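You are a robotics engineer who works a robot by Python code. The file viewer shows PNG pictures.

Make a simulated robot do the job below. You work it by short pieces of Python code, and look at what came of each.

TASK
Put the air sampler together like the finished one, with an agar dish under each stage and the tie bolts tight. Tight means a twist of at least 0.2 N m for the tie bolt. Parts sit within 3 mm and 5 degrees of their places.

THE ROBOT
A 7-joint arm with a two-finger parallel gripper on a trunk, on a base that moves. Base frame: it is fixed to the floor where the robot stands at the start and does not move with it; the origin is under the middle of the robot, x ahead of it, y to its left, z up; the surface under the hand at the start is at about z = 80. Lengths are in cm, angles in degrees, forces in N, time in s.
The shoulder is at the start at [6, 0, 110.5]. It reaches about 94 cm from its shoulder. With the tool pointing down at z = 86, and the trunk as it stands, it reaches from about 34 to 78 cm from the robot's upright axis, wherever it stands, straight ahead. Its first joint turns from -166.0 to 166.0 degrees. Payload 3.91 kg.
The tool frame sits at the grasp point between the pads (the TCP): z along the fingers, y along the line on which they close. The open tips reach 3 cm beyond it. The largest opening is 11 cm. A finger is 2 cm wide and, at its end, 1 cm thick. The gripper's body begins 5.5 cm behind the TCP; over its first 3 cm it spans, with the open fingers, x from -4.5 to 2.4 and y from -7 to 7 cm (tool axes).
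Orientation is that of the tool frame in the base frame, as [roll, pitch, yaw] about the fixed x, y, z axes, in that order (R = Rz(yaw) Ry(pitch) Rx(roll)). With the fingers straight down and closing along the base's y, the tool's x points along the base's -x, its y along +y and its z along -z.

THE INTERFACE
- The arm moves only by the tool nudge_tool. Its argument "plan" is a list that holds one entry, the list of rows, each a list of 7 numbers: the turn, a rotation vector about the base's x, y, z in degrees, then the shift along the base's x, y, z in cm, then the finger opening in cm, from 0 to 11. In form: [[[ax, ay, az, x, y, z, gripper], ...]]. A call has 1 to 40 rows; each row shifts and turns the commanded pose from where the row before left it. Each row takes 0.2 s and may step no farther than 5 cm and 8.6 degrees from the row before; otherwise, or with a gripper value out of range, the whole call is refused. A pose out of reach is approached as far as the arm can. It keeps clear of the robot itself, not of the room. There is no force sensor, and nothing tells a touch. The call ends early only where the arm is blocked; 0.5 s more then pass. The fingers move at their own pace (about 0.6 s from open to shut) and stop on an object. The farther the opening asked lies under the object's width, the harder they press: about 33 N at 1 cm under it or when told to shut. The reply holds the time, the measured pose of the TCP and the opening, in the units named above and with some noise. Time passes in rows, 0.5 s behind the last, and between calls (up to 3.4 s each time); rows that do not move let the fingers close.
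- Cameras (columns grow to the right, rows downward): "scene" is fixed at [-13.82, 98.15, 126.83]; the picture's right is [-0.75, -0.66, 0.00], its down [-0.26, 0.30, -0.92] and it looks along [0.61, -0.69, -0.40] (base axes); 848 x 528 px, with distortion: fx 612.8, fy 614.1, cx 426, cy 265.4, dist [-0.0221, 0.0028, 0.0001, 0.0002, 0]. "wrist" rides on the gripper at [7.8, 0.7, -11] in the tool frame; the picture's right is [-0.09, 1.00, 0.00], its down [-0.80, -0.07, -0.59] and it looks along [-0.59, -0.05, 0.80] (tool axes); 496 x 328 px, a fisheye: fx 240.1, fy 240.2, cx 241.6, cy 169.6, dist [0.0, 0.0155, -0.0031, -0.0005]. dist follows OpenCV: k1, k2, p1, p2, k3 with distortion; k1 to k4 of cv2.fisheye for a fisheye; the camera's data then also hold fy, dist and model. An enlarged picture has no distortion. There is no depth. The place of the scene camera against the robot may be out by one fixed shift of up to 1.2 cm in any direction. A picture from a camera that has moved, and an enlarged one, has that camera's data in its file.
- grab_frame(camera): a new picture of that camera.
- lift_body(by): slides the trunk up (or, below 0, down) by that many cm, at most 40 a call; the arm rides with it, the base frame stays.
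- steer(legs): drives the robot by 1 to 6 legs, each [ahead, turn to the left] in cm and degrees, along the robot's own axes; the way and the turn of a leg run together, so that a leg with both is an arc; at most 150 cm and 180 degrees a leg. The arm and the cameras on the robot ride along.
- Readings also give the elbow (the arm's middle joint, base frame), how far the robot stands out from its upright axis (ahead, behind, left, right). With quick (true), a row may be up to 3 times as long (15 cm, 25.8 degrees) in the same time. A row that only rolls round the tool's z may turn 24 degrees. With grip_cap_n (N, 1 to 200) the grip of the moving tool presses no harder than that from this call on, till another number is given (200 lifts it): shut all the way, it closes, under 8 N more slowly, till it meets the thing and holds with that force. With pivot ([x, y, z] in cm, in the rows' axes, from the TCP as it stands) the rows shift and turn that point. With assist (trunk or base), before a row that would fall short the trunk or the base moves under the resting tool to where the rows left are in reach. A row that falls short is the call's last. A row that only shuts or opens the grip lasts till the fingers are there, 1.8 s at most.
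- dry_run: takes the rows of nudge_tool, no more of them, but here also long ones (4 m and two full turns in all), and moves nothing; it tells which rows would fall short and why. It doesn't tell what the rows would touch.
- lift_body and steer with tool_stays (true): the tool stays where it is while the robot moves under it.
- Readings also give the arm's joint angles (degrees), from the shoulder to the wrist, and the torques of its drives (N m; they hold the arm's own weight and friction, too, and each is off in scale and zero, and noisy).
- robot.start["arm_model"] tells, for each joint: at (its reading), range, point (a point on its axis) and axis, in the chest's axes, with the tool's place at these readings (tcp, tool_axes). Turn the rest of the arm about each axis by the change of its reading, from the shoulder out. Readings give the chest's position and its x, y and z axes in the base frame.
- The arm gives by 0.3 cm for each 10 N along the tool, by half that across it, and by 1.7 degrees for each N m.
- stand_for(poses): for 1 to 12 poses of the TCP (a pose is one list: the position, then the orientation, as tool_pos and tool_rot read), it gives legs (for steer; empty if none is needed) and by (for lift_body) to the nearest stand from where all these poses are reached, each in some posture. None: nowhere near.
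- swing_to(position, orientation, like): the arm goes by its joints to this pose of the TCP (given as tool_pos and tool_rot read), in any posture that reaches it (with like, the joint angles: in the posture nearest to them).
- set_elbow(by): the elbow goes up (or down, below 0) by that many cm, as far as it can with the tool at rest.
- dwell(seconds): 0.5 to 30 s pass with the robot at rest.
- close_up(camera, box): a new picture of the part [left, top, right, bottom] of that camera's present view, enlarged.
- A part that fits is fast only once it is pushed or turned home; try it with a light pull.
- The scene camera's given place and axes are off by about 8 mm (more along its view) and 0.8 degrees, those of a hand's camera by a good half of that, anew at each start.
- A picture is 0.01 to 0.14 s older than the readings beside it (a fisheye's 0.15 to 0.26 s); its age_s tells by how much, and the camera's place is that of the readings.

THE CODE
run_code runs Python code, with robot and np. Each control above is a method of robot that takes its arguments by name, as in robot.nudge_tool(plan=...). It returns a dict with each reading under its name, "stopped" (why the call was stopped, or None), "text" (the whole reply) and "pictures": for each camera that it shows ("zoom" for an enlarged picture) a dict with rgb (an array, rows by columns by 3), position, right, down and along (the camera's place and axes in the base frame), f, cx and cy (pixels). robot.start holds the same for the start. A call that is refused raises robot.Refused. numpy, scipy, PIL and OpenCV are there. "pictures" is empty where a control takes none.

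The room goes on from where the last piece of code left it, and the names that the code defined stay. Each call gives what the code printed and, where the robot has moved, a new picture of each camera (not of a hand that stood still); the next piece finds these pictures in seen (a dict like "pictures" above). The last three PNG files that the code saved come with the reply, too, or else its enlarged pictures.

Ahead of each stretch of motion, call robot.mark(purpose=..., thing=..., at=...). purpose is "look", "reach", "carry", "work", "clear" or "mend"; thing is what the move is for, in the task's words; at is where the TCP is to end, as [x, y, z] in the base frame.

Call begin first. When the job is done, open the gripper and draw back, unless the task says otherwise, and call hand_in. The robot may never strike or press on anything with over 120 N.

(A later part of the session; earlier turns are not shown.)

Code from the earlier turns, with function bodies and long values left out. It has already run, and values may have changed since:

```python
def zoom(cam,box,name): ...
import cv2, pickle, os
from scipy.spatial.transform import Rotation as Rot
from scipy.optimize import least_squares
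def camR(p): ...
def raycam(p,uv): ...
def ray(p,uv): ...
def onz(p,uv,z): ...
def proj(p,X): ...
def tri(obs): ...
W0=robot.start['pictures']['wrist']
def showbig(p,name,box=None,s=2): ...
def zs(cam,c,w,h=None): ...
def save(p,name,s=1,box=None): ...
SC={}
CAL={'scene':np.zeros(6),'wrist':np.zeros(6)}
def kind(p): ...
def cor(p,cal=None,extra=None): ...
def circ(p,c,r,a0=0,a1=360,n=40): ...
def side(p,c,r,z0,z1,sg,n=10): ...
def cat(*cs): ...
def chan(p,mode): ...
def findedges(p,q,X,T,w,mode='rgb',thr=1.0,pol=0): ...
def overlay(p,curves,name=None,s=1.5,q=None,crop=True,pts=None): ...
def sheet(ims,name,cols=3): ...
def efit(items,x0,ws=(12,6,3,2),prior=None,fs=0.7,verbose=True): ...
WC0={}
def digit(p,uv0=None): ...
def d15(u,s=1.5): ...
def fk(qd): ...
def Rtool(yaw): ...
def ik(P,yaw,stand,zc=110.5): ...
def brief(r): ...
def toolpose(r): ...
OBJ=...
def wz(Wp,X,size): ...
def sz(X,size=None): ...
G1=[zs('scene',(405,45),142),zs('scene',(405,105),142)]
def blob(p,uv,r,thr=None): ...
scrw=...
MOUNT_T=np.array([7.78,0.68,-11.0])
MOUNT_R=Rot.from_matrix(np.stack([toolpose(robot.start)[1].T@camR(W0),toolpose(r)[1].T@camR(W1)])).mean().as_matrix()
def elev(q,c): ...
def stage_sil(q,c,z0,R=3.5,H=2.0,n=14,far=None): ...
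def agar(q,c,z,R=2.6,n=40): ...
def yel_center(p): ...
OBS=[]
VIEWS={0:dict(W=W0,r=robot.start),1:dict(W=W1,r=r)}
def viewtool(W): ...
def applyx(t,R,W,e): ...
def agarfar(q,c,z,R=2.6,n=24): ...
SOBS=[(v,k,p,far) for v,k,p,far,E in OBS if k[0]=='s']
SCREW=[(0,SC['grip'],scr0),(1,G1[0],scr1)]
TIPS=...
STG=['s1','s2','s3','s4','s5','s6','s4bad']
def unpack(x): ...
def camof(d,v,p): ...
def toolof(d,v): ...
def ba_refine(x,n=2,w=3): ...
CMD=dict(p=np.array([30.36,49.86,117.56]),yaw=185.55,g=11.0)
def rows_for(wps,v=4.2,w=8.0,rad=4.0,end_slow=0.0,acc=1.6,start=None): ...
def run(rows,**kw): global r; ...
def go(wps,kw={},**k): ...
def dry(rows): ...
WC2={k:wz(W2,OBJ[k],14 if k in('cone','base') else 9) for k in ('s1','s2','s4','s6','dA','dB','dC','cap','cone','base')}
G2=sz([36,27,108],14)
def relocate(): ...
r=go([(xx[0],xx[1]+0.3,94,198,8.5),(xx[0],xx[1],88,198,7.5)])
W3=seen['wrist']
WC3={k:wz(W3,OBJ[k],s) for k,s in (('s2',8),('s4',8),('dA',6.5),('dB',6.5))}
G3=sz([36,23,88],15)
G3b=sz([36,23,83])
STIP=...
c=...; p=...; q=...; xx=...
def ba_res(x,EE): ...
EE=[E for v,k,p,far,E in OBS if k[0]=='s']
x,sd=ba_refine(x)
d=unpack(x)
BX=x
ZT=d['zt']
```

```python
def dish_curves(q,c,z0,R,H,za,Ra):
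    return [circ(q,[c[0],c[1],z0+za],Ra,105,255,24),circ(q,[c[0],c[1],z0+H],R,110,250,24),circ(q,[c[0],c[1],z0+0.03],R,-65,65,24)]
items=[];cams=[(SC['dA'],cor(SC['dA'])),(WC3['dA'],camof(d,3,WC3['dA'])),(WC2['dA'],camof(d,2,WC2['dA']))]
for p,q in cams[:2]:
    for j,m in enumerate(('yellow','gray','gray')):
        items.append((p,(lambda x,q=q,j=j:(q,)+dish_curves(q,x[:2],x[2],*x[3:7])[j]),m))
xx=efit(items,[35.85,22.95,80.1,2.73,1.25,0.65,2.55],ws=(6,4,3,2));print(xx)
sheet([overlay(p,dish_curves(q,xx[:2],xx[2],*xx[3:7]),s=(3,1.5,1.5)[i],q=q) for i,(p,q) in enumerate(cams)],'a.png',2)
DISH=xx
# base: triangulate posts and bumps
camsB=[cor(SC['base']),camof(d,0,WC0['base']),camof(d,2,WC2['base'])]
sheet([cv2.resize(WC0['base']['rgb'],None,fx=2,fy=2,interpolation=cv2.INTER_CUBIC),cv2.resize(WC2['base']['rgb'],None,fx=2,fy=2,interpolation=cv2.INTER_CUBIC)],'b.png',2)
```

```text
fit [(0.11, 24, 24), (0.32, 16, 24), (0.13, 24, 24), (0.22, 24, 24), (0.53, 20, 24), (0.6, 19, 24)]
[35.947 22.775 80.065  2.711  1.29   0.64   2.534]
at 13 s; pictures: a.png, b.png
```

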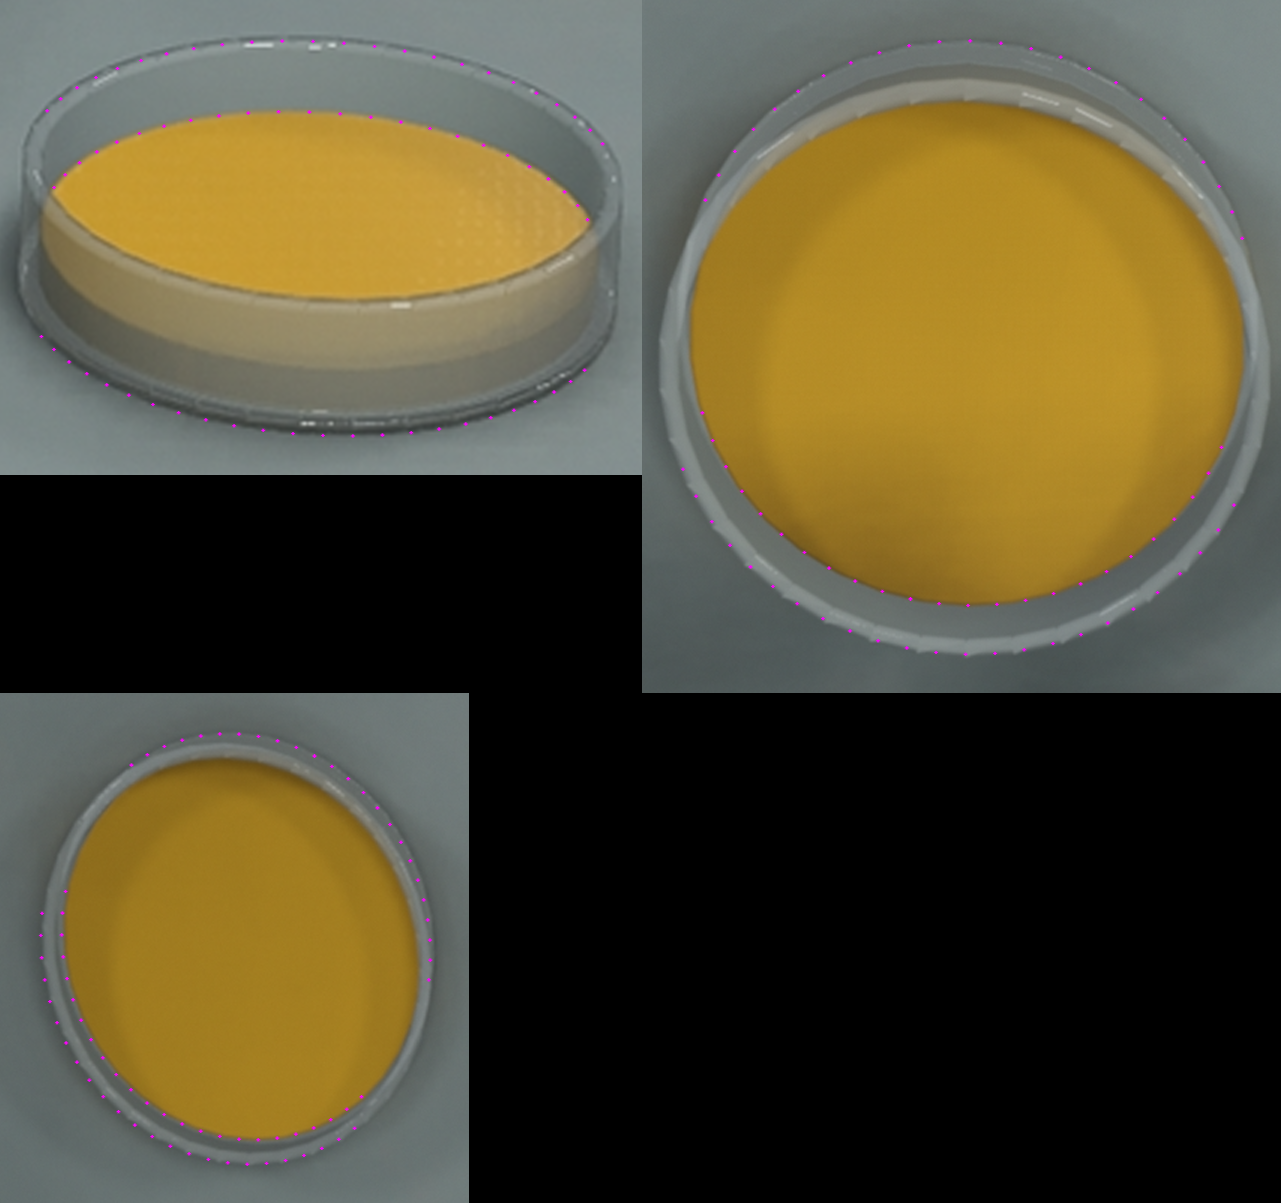

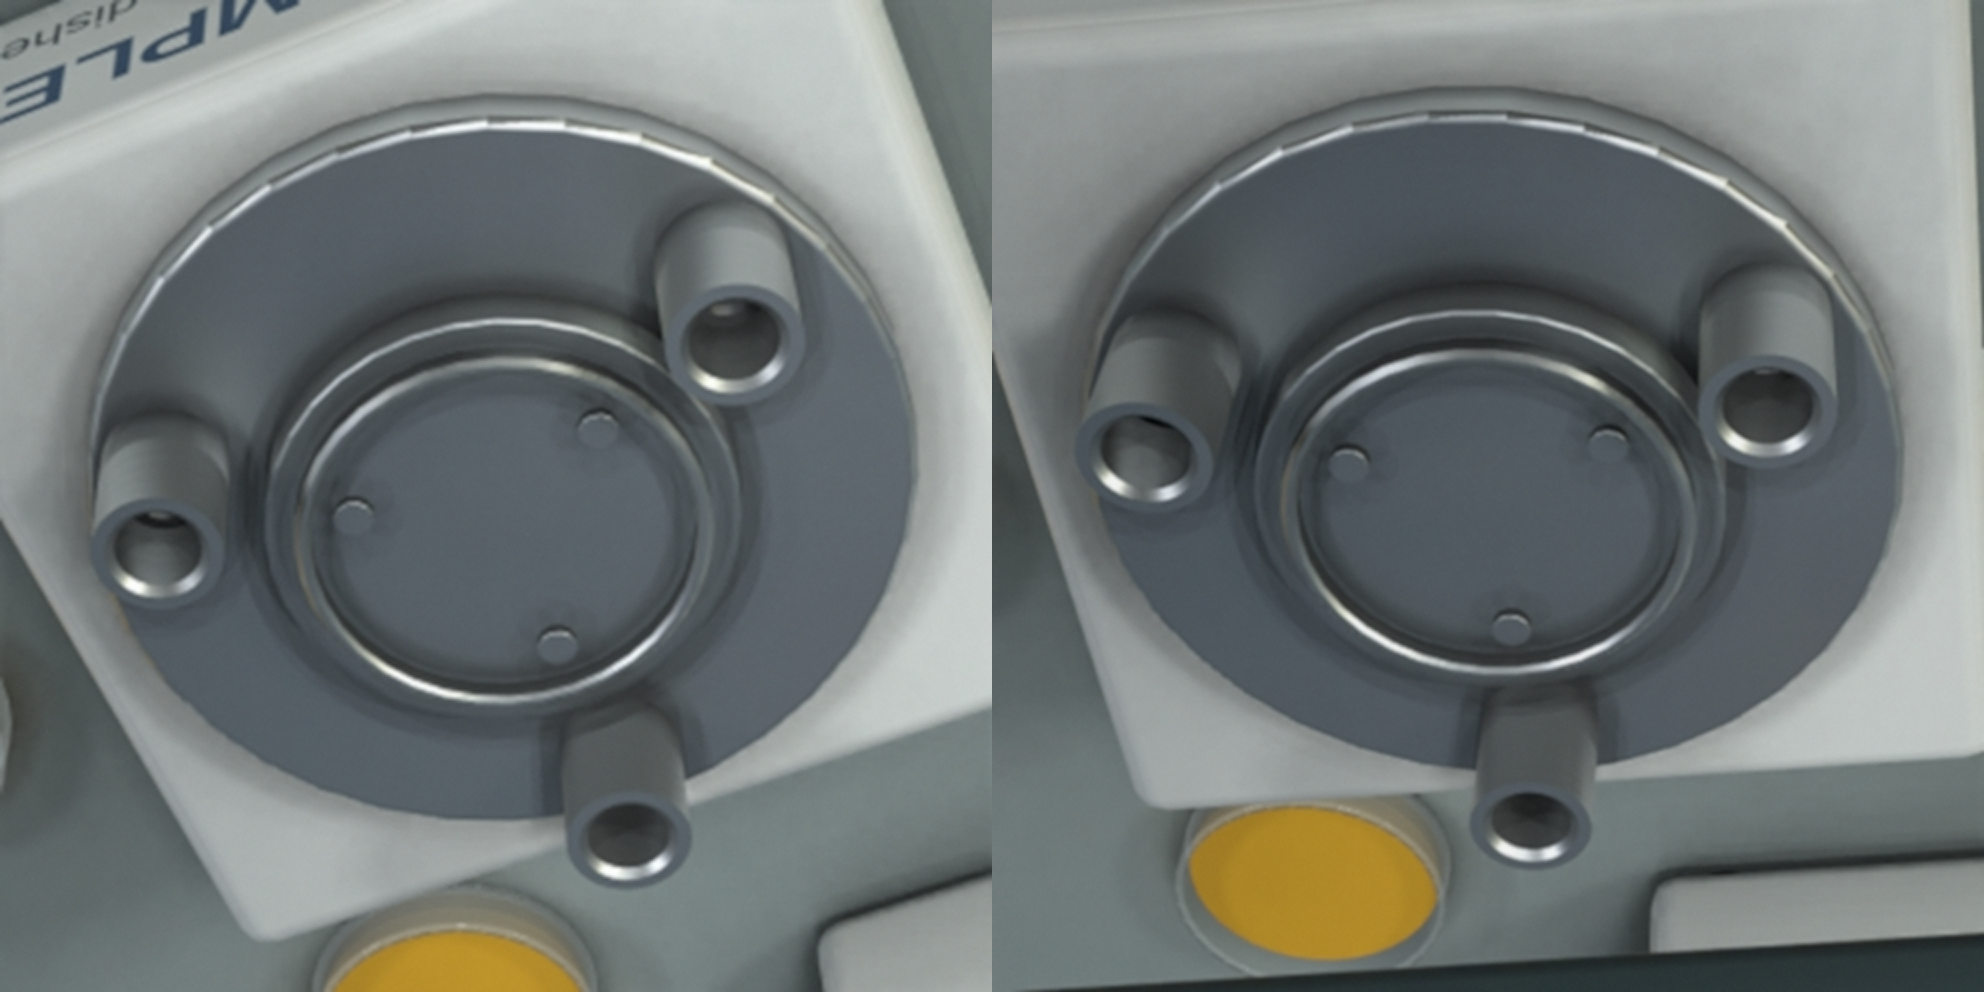

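```python
def d2(u,o=0): return d15(np.array(u)-[o,0],2)
posts=[[(404.5,184.5),(628,838),(1531,826)],[(670.5,321.5),(735,345),(1768,411)],[(849.5,165.5),(158,552),(1146,455)]]
PP=[]
for a,b,c in posts:
    X,e=tri([(camsB[0],d15(a)),(camsB[1],d2(b)),(camsB[2],d2(c,992))]);PP.append(X);print('post',X,np.round(e,3))
PP=np.array(PP);pc=PP.mean(0);print(pc,np.degrees(np.arctan2(PP[:,1]-pc[1],PP[:,0]-pc[0])),np.linalg.norm(PP-pc,axis=1))
for a,b,c in [[(538,277),(557,647),(1512,629)],[(735,267),(353,517),(1349,465)]]:
    print('bump',tri([(camsB[0],d15(a)),(camsB[1],d2(b)),(camsB[2],d2(c,992))]))
# heights along the near side in the scene view
def height_at(q,uv,c,rad):
    "z where the pixel's ray meets the near (rad>0) or far (rad<0) side of an upright cylinder"
    dd=ray(q,uv)[0];o=q['position'];a=dd[:2]@dd[:2];b=(o[:2]-c[:2])@dd[:2];cc=(o[:2]-c[:2])@(o[:2]-c[:2])-rad**2
    t=(-b-np.sign(rad)*np.sqrt(max(b*b-a*cc,0)))/a
    return o[2]+t*dd[2]
p=SC['s1'];q=cor(p);c=d['xy']['s1']
def ringc(q,c,z,x): return [circ(q,[c[0],c[1],z],x[0],-80,80,30),circ(q,[c[0],c[1],z],x[1],110,250,30),circ(q,[c[0],c[1],z+x[2]],x[3],-80,80,30),circ(q,[c[0],c[1],z+x[2]],x[4],-70,70,30)]
save(p,'a.png',4,(270,90,600,420))
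save(SC['base'],'b.png',4,(290,130,580,300))
```

```text
post [55.362 28.493 89.101] [0.027 0.024 0.003]
post [46.961 30.305 89.126] [0.02  0.002 0.018]
post [49.578 22.146 89.107] [0.029 0.014 0.026]
[50.634 26.981 89.111] [  17.731  137.86  -102.315] [4.964 4.953 4.949]
bump (array([52.746, 27.638, 87.652]), [0.01179663468629683, 0.014986299113071658, 0.011149946418687934])
bump (array([50.191, 24.833, 87.666]), [0.00862665700417856, 0.01421639594968294, 0.00605811440062972])
at 13 s; pictures: a.png, b.png
```

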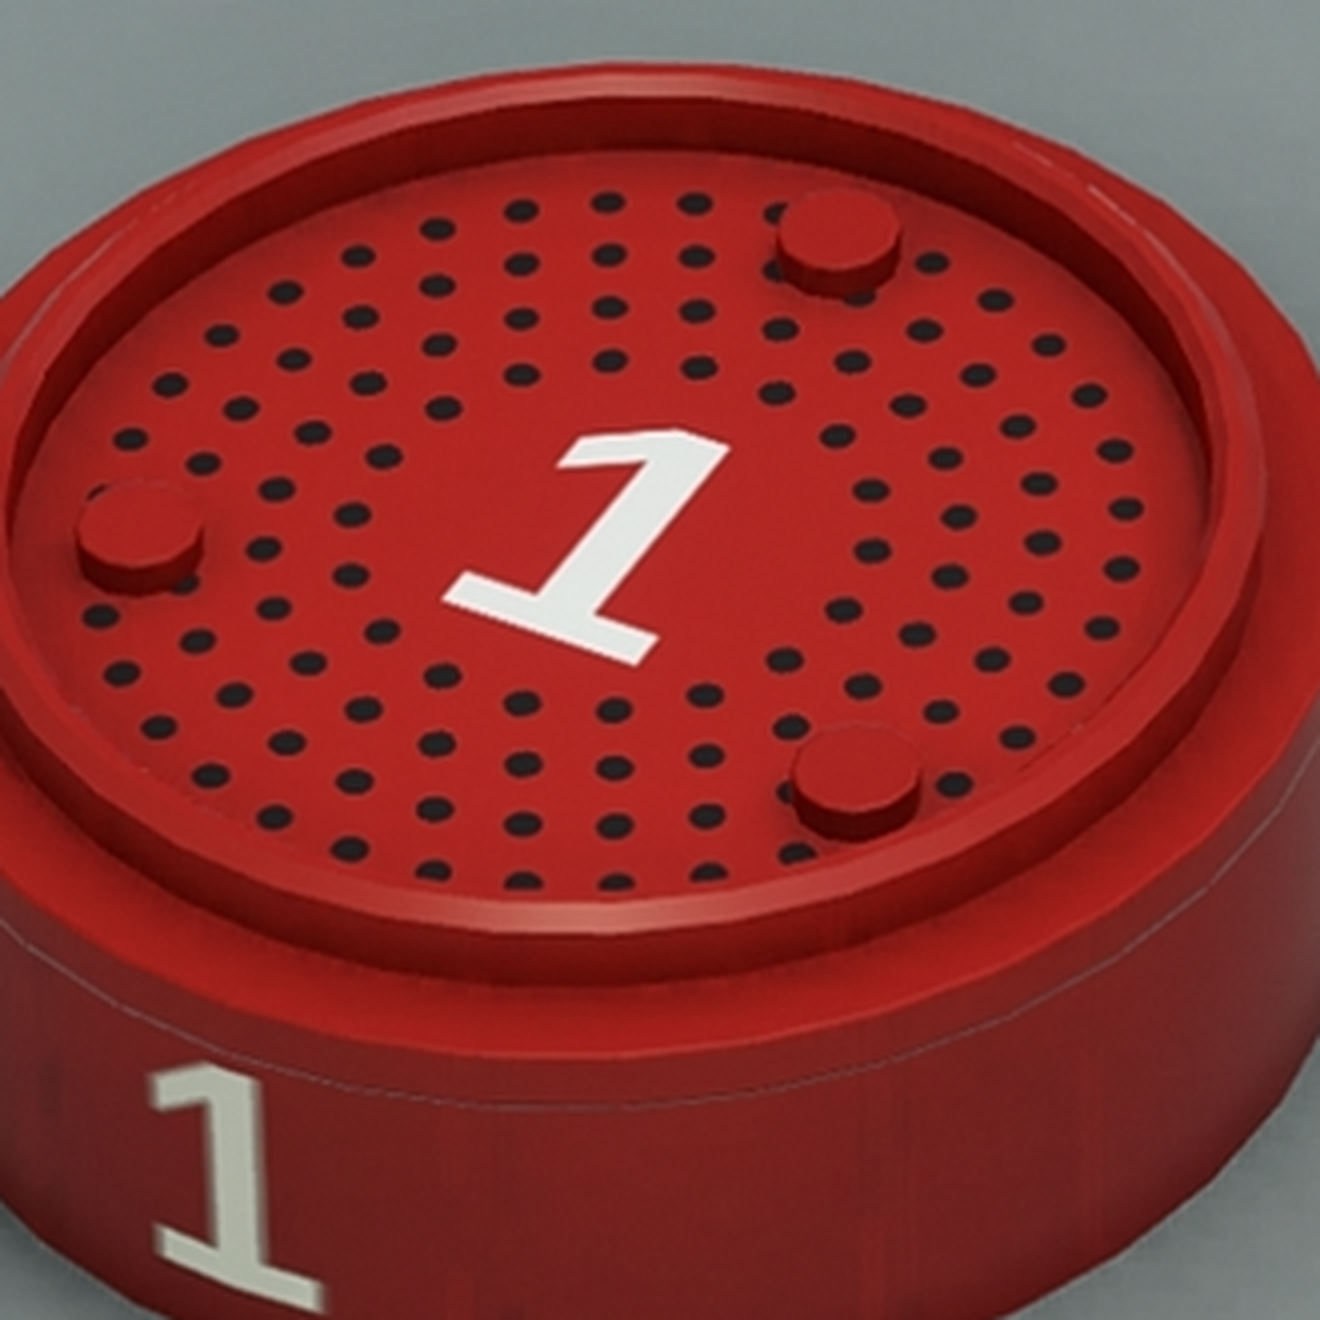

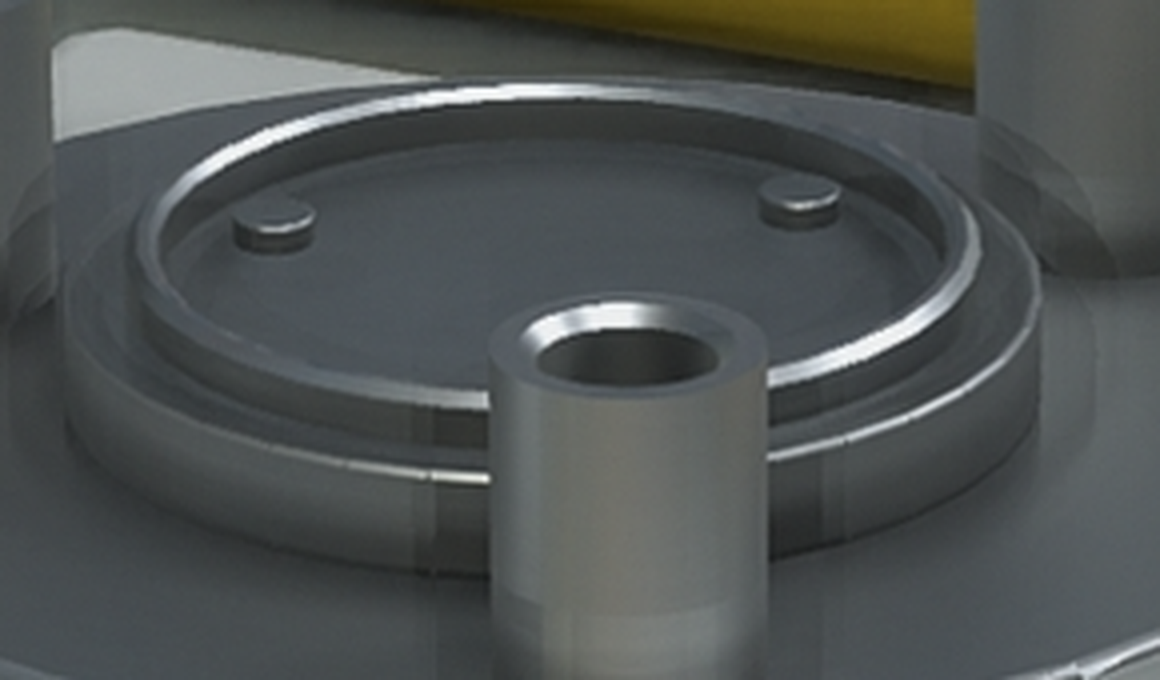

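```python
FS={'scene':1.0,'wrist':1.0}
_cor0=cor
def cor(p,cal=None,extra=None):
    if p.get('cor'): return p
    q=_cor0(p,cal,extra);s=FS[kind(p)]
    q['f']=p['f']*s
    if 'fy' in p: q['fy']=p['fy']*s
    return q
def getEE(x,w=3):
    d=unpack(x);EE=[]
    for v,k,p,far in SOBS:
        q=camof(d,v,p);EE.append(findedges(p,q,*stage_sil(q,d['xy'][k],d['zt'],d['R'],d['H'],far=far),w,'chroma'))
    return EE
EE=getEE(BX);ba_res.rob=True
def rf(y):
    FS['scene'],FS['wrist']=1+y[-2]/100,1+y[-1]/100
    return np.r_[ba_res(y[:-2],EE),y[-2:]/2]
print((rf(np.r_[BX,0,0])**2).sum())
s=least_squares(rf,np.r_[BX,0,0],max_nfev=25);print(2*s.cost,s.x[-2:],np.sqrt(np.diag(np.linalg.inv(s.jac.T@s.jac)))[-2:]);print(unpack(s.x[:-2]))
FS.update(scene=1.0,wrist=1.0)
```

```text
332.9526241718315
327.4644402849045 [-0.251 -0.09 ] [0.113 0.069]
{'cal': {'scene': array([ 0.571,  0.755,  0.194, -0.181, -0.114,  0.184]), 'wrist': array([ 0.027,  0.023,  0.025,  0.508, -0.276,  0.336])}, 'zt': np.float64(80.12719292184225), 'R': np.float64(3.4623081136303555), 'H': np.float64(1.968013388060563), 'scr': array([ 2.221, -6.304,  4.584,  2.517]), 'xy': {'s1': array([25.318, 60.083]), 's2': array([33.687, 44.579]), 's3': array([46.215, 47.424]), 's4': array([47.988,  1.921]), 's5': array([55.342, 61.384]), 's6': array([52.487, 72.333]), 's4bad': array([71.38 , 72.466])}, 'ex': {0: array([ 0.069, -0.098, -0.185,  0.058,  0.009,  0.004]), 1: array([ 0.067,  0.097,  0.359, -0.105,  0.026, -0.117]), 2: array([-0.162,  0.018, -0.052, -0.06 ,  0.157,  0.082]), 3: array([ 0.211, -0.119, -0.032,  0.085, -0.076,  0.044])}}
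at 13 s; pictures: none, as the robot has not moved
```

```python
ZT=80.1;RS,HS=3.46,1.968;RD,HD,ZA,RA=2.715,1.287,0.64,2.535
BC=pc[:2].copy();ZPOST=pc[2];ZSEAT=87.46
def grip(g,cap=None,n=1):
    kw={} if cap is None else dict(grip_cap_n=cap)
    return run([[0,0,0,0,0,0,g]]*n,**kw)
rows=rows_for([(35.947-0.14,22.775-0.17,83.55,198,6.8)],v=2.0,acc=1.0);dry(rows)
r=run(rows+[[0,0,0,0,0,0,0]],grip_cap_n=12)
```

```text
every row is in reach
stopped None t 16.2 pos [35.8, 22.7, 83.61] rot [179.7, 0.0, -162.2] gap 5.39 q [4.1, 35.8, 1.0, 145.0, 23.1, -0.8, -38.6] tau [-0.21, -14.38, -0.36, -1.49, 0.11, 0.14, -0.01] chest [1.25, 20.76, 110.41] base [1.23, 20.17, 5.7]
  cmd [35.807 22.605 83.55 ] 198.0 meas-cmd [-0.007  0.095  0.06 ] -0.2 rows 6
at 16 s; pictures: scene, wrist
```

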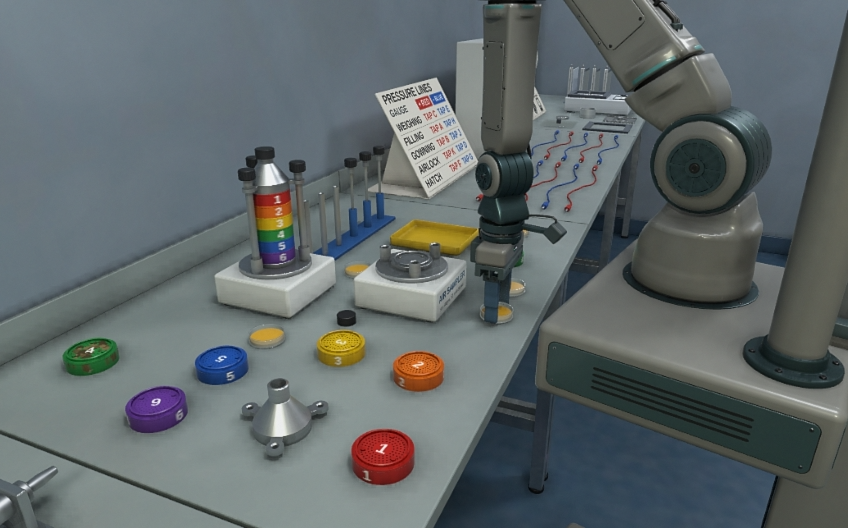

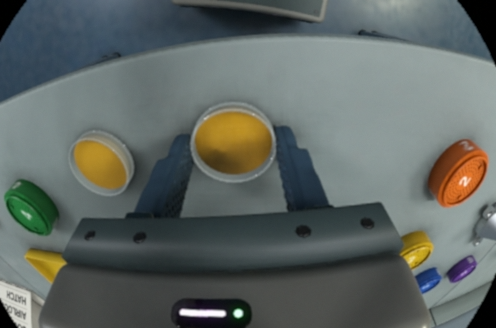

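```python
FLIP=np.diag([-1.0,1,-1])
def toolcam(p):
    "the wrist camera in upright hand axes: origin TCP, x away from the camera, y left, z up"
    c=CAL['wrist'];R=MOUNT_R@Rot.from_rotvec(np.radians(c[:3])).as_matrix();t=MOUNT_T+MOUNT_R@c[3:]
    R=FLIP@R;t=FLIP@t
    q=dict(p);q.update(position=t,right=R[:,0],down=R[:,1],along=R[:,2],cor=True);return q
def hz(Xh,size):
    q=toolcam(W0);u=proj(q,Xh)[0];dd=np.linalg.norm(np.array(Xh)-q['position'])
    return zs('wrist',u,float(np.clip(240*size/dd,40,320)))
print(toolcam(W0)['position'])
def fit_dish(p,q,c0,free=False,ws=(14,8,4,2),show=None):
    f=(lambda x:dish_curves(q,x[:2],x[2],RD,HD,ZA,RA))
    x=efit([(p,lambda x:(q,)+circ(q,[x[0],x[1],c0[2]+ZA],RA,105,255,24),'yellow')],c0[:2],ws=(30,14,6,3),verbose=False)
    x=efit([(p,(lambda x,j=j:(q,)+f(x)[j]),m) for j,m in enumerate(('yellow','gray','gray'))],[x[0],x[1],c0[2]],ws=(8,5,3,2))
    if show: overlay(p,f(x),show,s=1.5,q=q)
    return x
p=hz([0,0,-2.8],7);print(fit_dish(p,toolcam(p),[0,0,-3.45],show='a.png'))
G4=sz([36,23,82]);save(G4,'b.png',1.5)
```

```text
[-7.77   1.193 10.584]
fit [(0.36, 24, 24), (0.33, 18, 24), (0.54, 18, 24)]
[ 0.121 -0.004 -3.634]
at 16 s; pictures: a.png, b.png
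```

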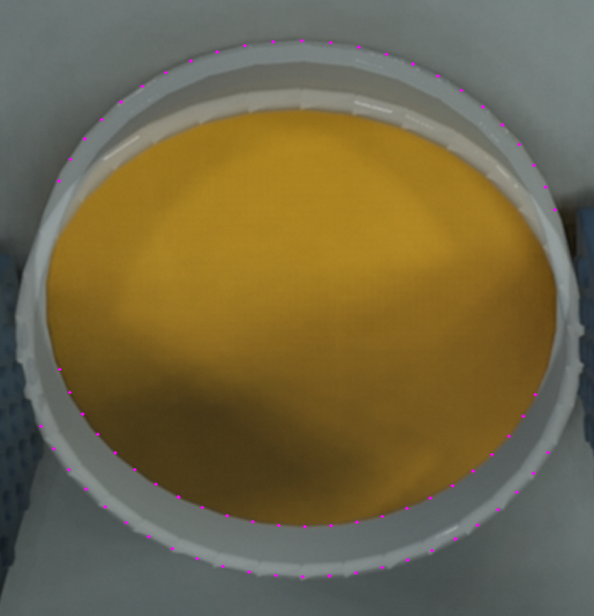

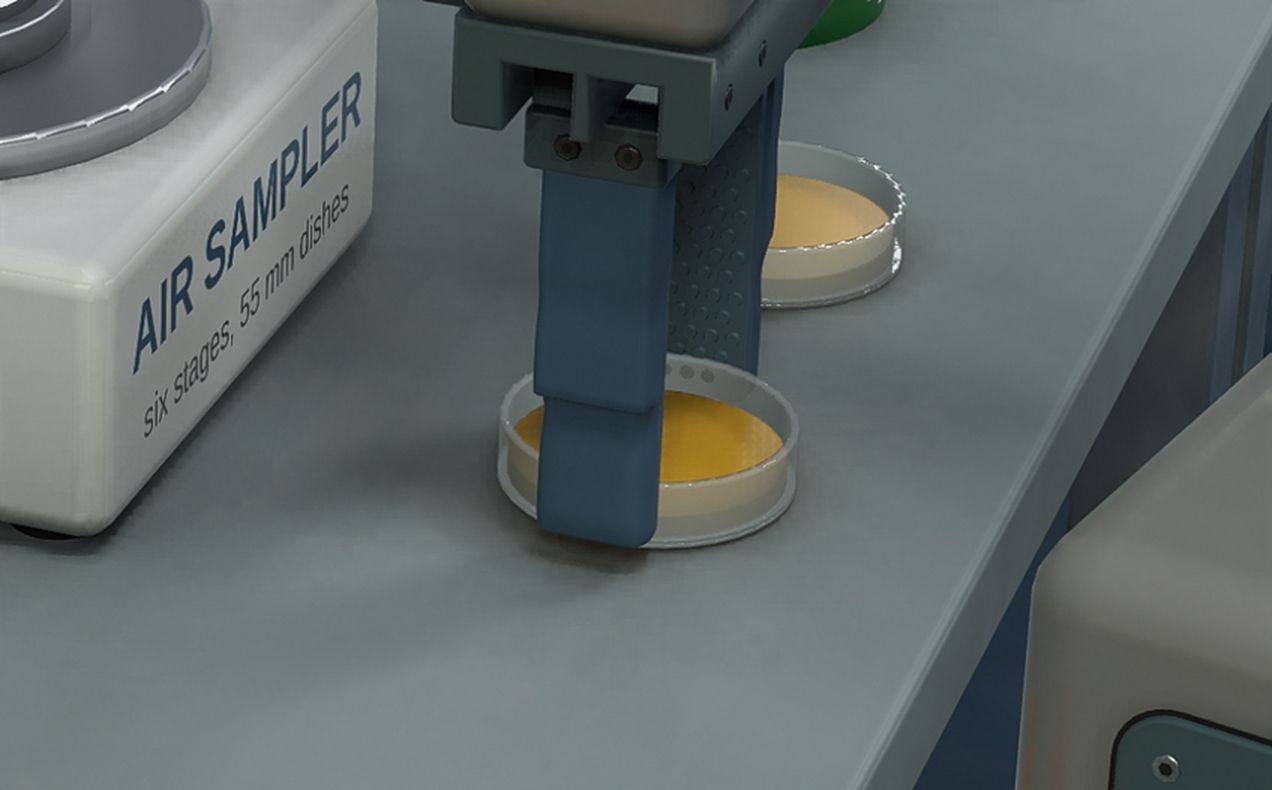

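```python
def hand2w(v,yaw=None):
    a=np.radians((CMD['yaw'] if yaw is None else yaw)-180);return np.array([v[0]*np.cos(a)-v[1]*np.sin(a),v[0]*np.sin(a)+v[1]*np.cos(a)])
tx=BC-hand2w([0.08,0])-[0.07,0.05]
robot.mark(purpose='carry',thing='agar dish',at=[tx[0],tx[1],91.2])
r=go([(36.6,22.8,94.5,198,0),(tx[0],tx[1],94.5,197.8,0),(tx[0],tx[1],92.7,197.8,0)],rad=[5,1.5],v=3.8,acc=1.2)
```

```text
stopped None t 18.6 pos [50.36, 26.78, 92.66] rot [179.7, 0.0, -162.2] gap 5.39 q [-16.7, 31.7, -18.4, 119.0, 18.7, 32.1, -27.2] tau [0.33, -17.91, -1.32, -5.05, 0.11, -0.01, -0.06] chest [1.26, 20.69, 110.36] base [1.22, 20.17, 5.7]
  cmd [50.488 26.907 92.7  ] 197.8 meas-cmd [-0.128 -0.127 -0.04 ] 0.0 rows 10
at 19 s; pictures: scene, wrist
```

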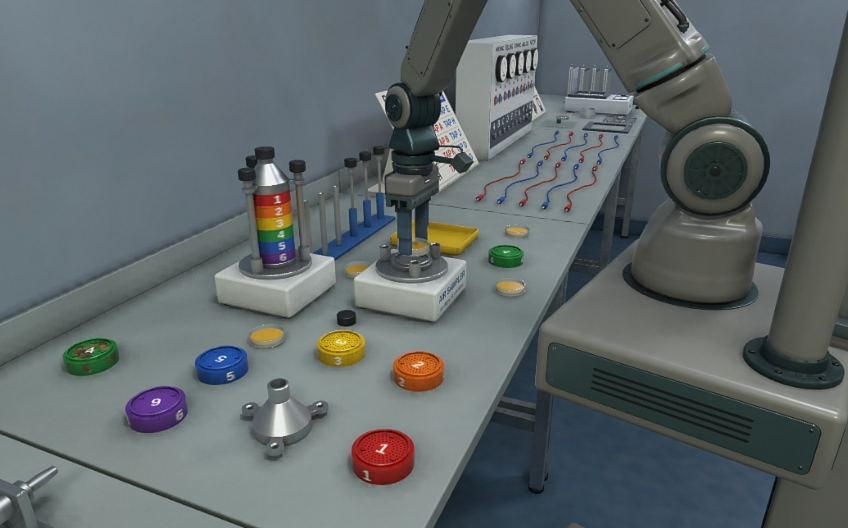

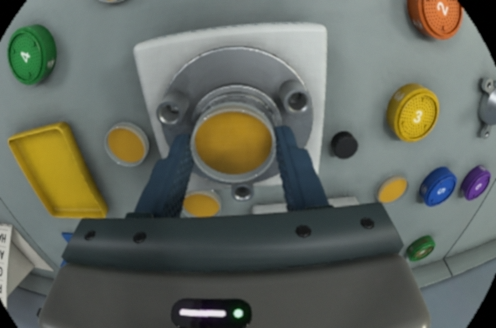

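```python
W4=seen['wrist'];r4=r
pa=hz([0,0,-2.8],7);dh=fit_dish(pa,toolcam(pa),[0.1,0,-3.6]);print(dh)
pb=hz([-0.5,0,-4],14);ps=sz([BC[0],BC[1],89.5])
PZ=[hz([*v,-3.55],3) for v in ([-2.45,4.3],[-2.45,-4.3],[5,0])]
save(pb,'a.png',2);save(ps,'b.png',1.5);sheet([p['rgb'] for p in PZ],'c.png')
WC4={k:wz(W4,OBJ[k],9) for k in ('s3','s5','s6','s4')}
WC4['cap']=wz(W4,OBJ['cap'],6)
```

```text
fit [(0.23, 24, 24), (0.26, 19, 24), (0.37, 21, 24)]
[ 0.104 -0.002 -3.623]
at 19 s; pictures: a.png, b.png, c.png
```

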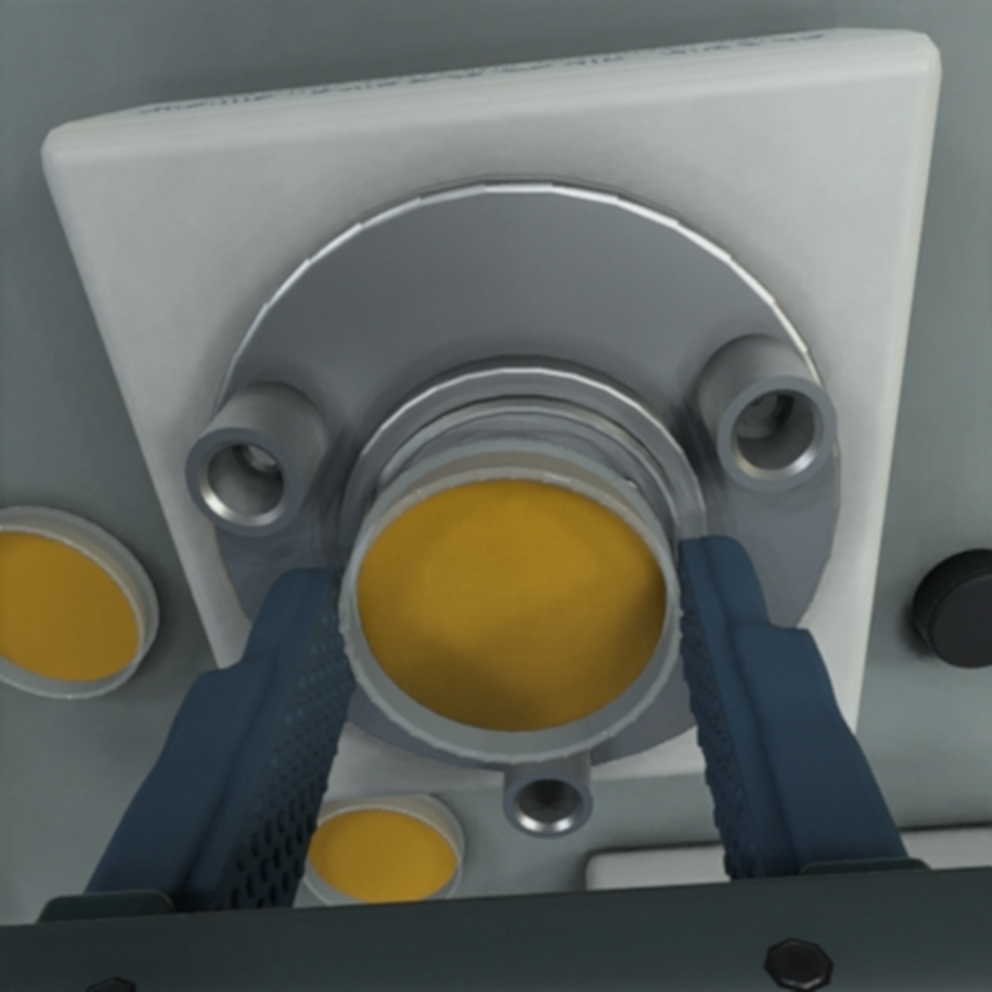

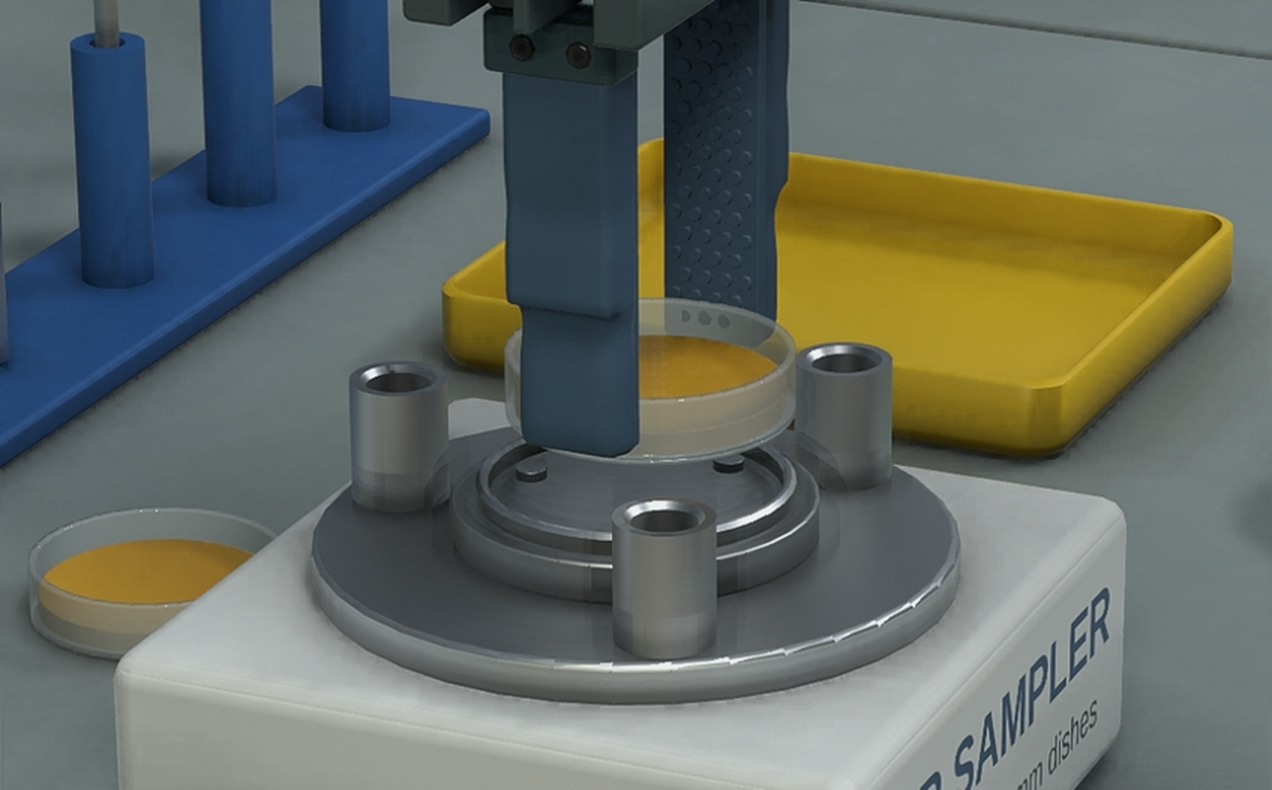

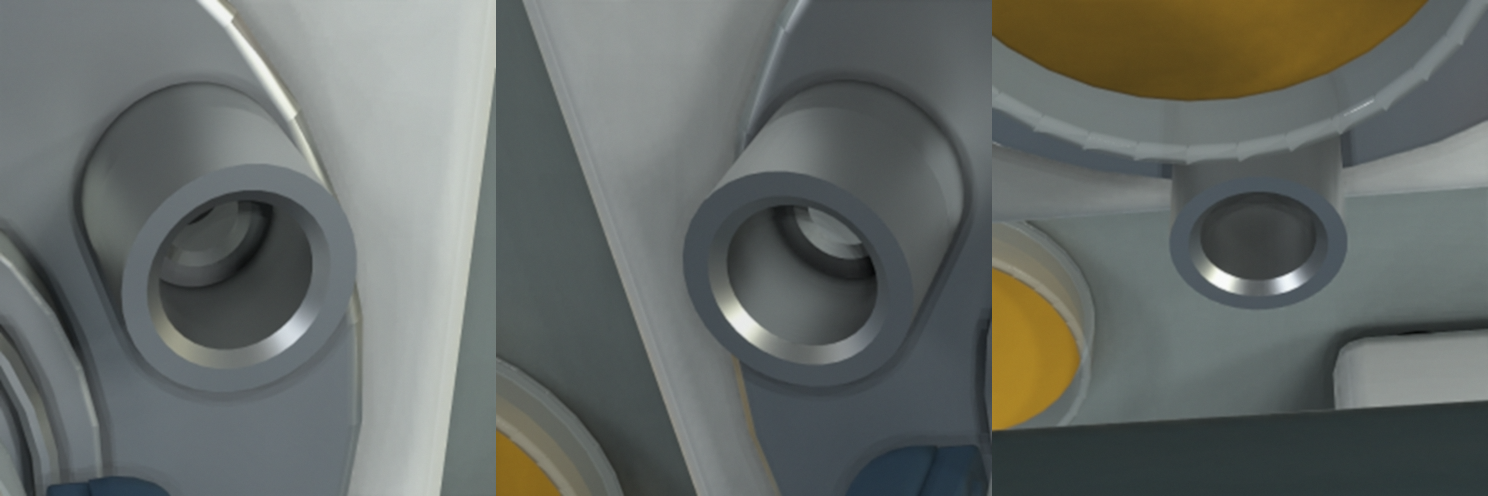

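```python
RP=4.955
def postc(x,a): return np.array([x[0]+RP*np.cos(np.radians(a+x[3])),x[1]+RP*np.sin(np.radians(a+x[3])),x[2]])
def fit_posts(PZ,seeds,angs=(120,-120,0),z0=-3.55):
    qs=[toolcam(p) for p in PZ]
    C=np.array([onz(q,s,z0)[0] for q,s in zip(qs,seeds)]);c=C.mean(0)
    items=[]
    for p,q,a in zip(PZ,qs,angs):
        items.append((p,lambda x,q=q,a=a:(q,)+circ(q,postc(x,a),x[4],0,350,36),'rgb'))
        items.append((p,lambda x,q=q,a=a:(q,)+circ(q,postc(x,a),x[5],0,350,36),'rgb'))
    x=efit(items,[c[0],c[1],z0,0,0.93,0.74],ws=(9,6,4,2))
    sheet([overlay(p,[circ(q,postc(x,a),x[4],0,350,36),circ(q,postc(x,a),x[5],0,350,36)],q=q) for p,q,a in zip(PZ,qs,angs)],'a.png')
    return x
xp=fit_posts(PZ,[(239,277),(303,278),(266,243)]);print(xp,'dish',dh)
# scene check
q=cor(ps);xs=efit([(ps,lambda x:(q,)+circ(q,[x[0],x[1],x[2]+ZA],RA,115,175,12),'yellow'),(ps,lambda x:(q,)+circ(q,[x[0],x[1],x[2]+HD],RD,100,170,12),'gray'),(ps,lambda x:(q,)+cat(side(q,x,RD,x[2]+0.3,x[2]+1.1,1,6),side(q,x,RD,x[2]+0.3,x[2]+1.1,-1,6)),'gray')],[50.46,26.85,89.05],ws=(5,3,2),prior=lambda x:[(x[2]-89.05)/0.05]);print(xs,BC)
overlay(ps,dish_curves(q,xs[:2],xs[2],RD,HD,ZA,RA),'b.png',3,q=q)
```

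```text
fit [(1.37, 6, 36), (1.84, 9, 36), (1.32, 11, 36), (1.65, 9, 36), (0.27, 36, 36), (0.19, 36, 36)]
[ 0.101  0.188 -3.622 -0.063  0.915  0.722] dish [ 0.104 -0.002 -3.623]
fit [(0.21, 12, 12), (1.33, 1, 12), (0.46, 12, 12)]
[50.549 26.684 89.069] [50.634 26.981]
at 19 s; pictures: a.png, b.png
```

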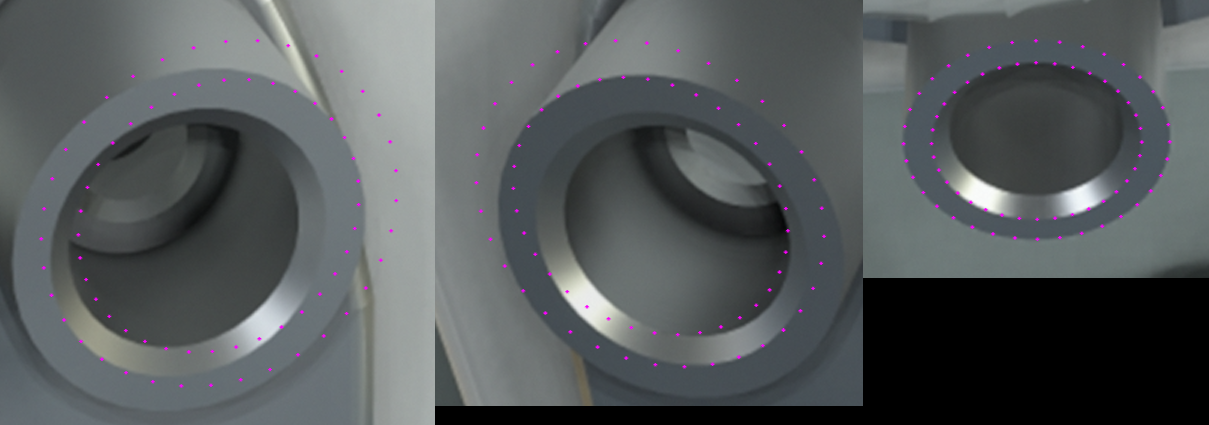

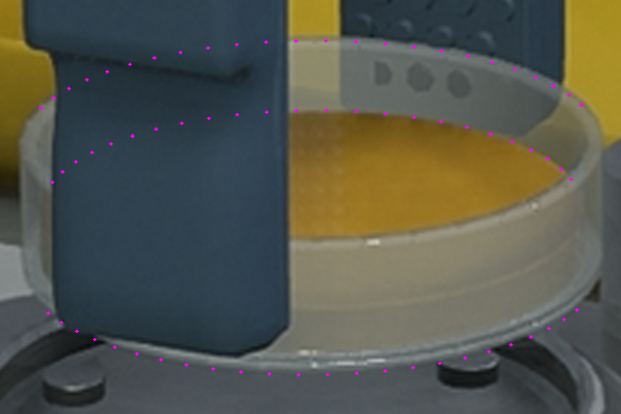

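```python
def fit_ring(p,q,seed,z0,radii,ws=(9,6,4,2)):
    c=onz(q,seed,z0)[0]
    items=[(p,lambda x,i=i:(q,)+circ(q,[x[0],x[1],z0],x[2+i],0,350,36),'rgb') for i in range(len(radii))]
    x=efit(items,[c[0],c[1],*radii],ws=ws)
    return x,proj(q,[x[0],x[1],z0])[0]
qs=[toolcam(p) for p in PZ];UV=[]
for p,q,s in zip(PZ,qs,[(239,277),(303,278),(266,243)]):
    xx,uv=fit_ring(p,q,s,-3.6,[0.9,0.71]);print(xx);UV.append(uv)
def f(x): return np.concatenate([proj(q,postc(x,a))[0]-uv for q,a,uv in zip(qs,(120,-120,0),UV)])
s=least_squares(f,[0,0,-3.6,0]);print(s.x,s.fun)
```

```text
fit [(0.11, 33, 36), (0.1, 34, 36)]
[-2.252  4.329  0.915  0.716]
fit [(0.14, 35, 36), (0.12, 34, 36)]
[-2.2   -4.03   0.916  0.719]
fit [(0.13, 36, 36), (0.16, 36, 36)]
[5.035 0.183 0.916 0.719]
[ 0.397  0.135 -3.965  0.32 ] [ 0.294  0.609 -0.644  0.105  0.433 -0.932]
at 19 s; pictures: none, as the robot has not moved
```

```python
VIEWS[4]=dict(W=W4,r=r4)
for k in ('s3','s5','s6','s4'):
    p=WC4[k];q=cor(p);c=onz(q,digit(p)[0],ZT+2)[0];far=False
    xx=efit([(p,lambda x:(q,)+stage_sil(q,x[:2],ZT,x[2],2*x[2]/3.52,far=far),'chroma')],[c[0],c[1],3.45],ws=(16,8,4,3));print(k,xx,d['xy'][k])
    SOBS.append((4,k,p,far));OBS.append((4,k,p,far,efit.E[0]))
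for p,uv in zip(PZ,UV): print(onz(cor(p),uv,ZPOST))
print(PP)
print(viewtool(W4)[0],Rot.from_matrix(viewtool(W4)[1]).as_euler('xyz',degrees=True))
for p in PZ+[pa,pb]: print(p['f'],p['cx'],p['cy'],p['position'],p['along'])
```

```text
fit [(0.16, 49, 50)]
s3 [46.375 47.152  3.411] [46.206 47.418]
fit [(0.13, 49, 50)]
s5 [55.363 60.98   3.417] [55.333 61.365]
fit [(0.1, 47, 50)]
s6 [52.522 71.781  3.413] [52.488 72.316]
fit [(0.08, 47, 50)]
s4 [48.18   2.387  3.385] [47.955  1.959]
[[47.102 30.219 89.111]]
[[49.678 22.286 89.111]]
[[55.28  28.486 89.111]]
[[55.362 28.493 89.101]
 [46.961 30.305 89.126]
 [49.578 22.146 89.107]]
[50.575 26.769 92.682] [ 179.735   -0.037 -162.26 ]
1850.3 -217.9 821.7 [ 42.98  25.   103.69] [ 0.579  0.136 -0.804]
1850.3 889.1 727.9 [ 42.98  25.   103.69] [ 0.579  0.136 -0.804]
1850.3 258.2 60.8 [ 42.98  25.   103.69] [ 0.579  0.136 -0.804]
1039.5 287.4 367.7 [ 42.98  25.   103.69] [ 0.579  0.136 -0.804]
472.8 271.7 355.6 [ 42.98  25.   103.69] [ 0.579  0.136 -0.804]
at 19 s; pictures: none, as the robot has not moved
```

```python
G5=sz([50.5,26.8,96])
t,R=toolpose(r4)
sx,szz,y1,y2=d['scr'];Sx=np.array([[sx,y1,szz],[sx,y2,szz],[sx,-y2,szz],[sx,-y1,szz]])
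overlay(G5,[t+Sx@R.T,t+np.array([[1,-2.7,3],[-1,-2.7,3],[1,3.7,3],[-1,3.7,3],[1,2.7,3]])@R.T],'a.png',1.5,crop=False)
print(proj(cor(G5),t+Sx@R.T)*1.5)
```

```text
[[651.505 321.286]
 [699.086 289.893]
 [808.006 218.03 ]
 [850.081 190.269]]
at 19 s; pictures: a.png
```

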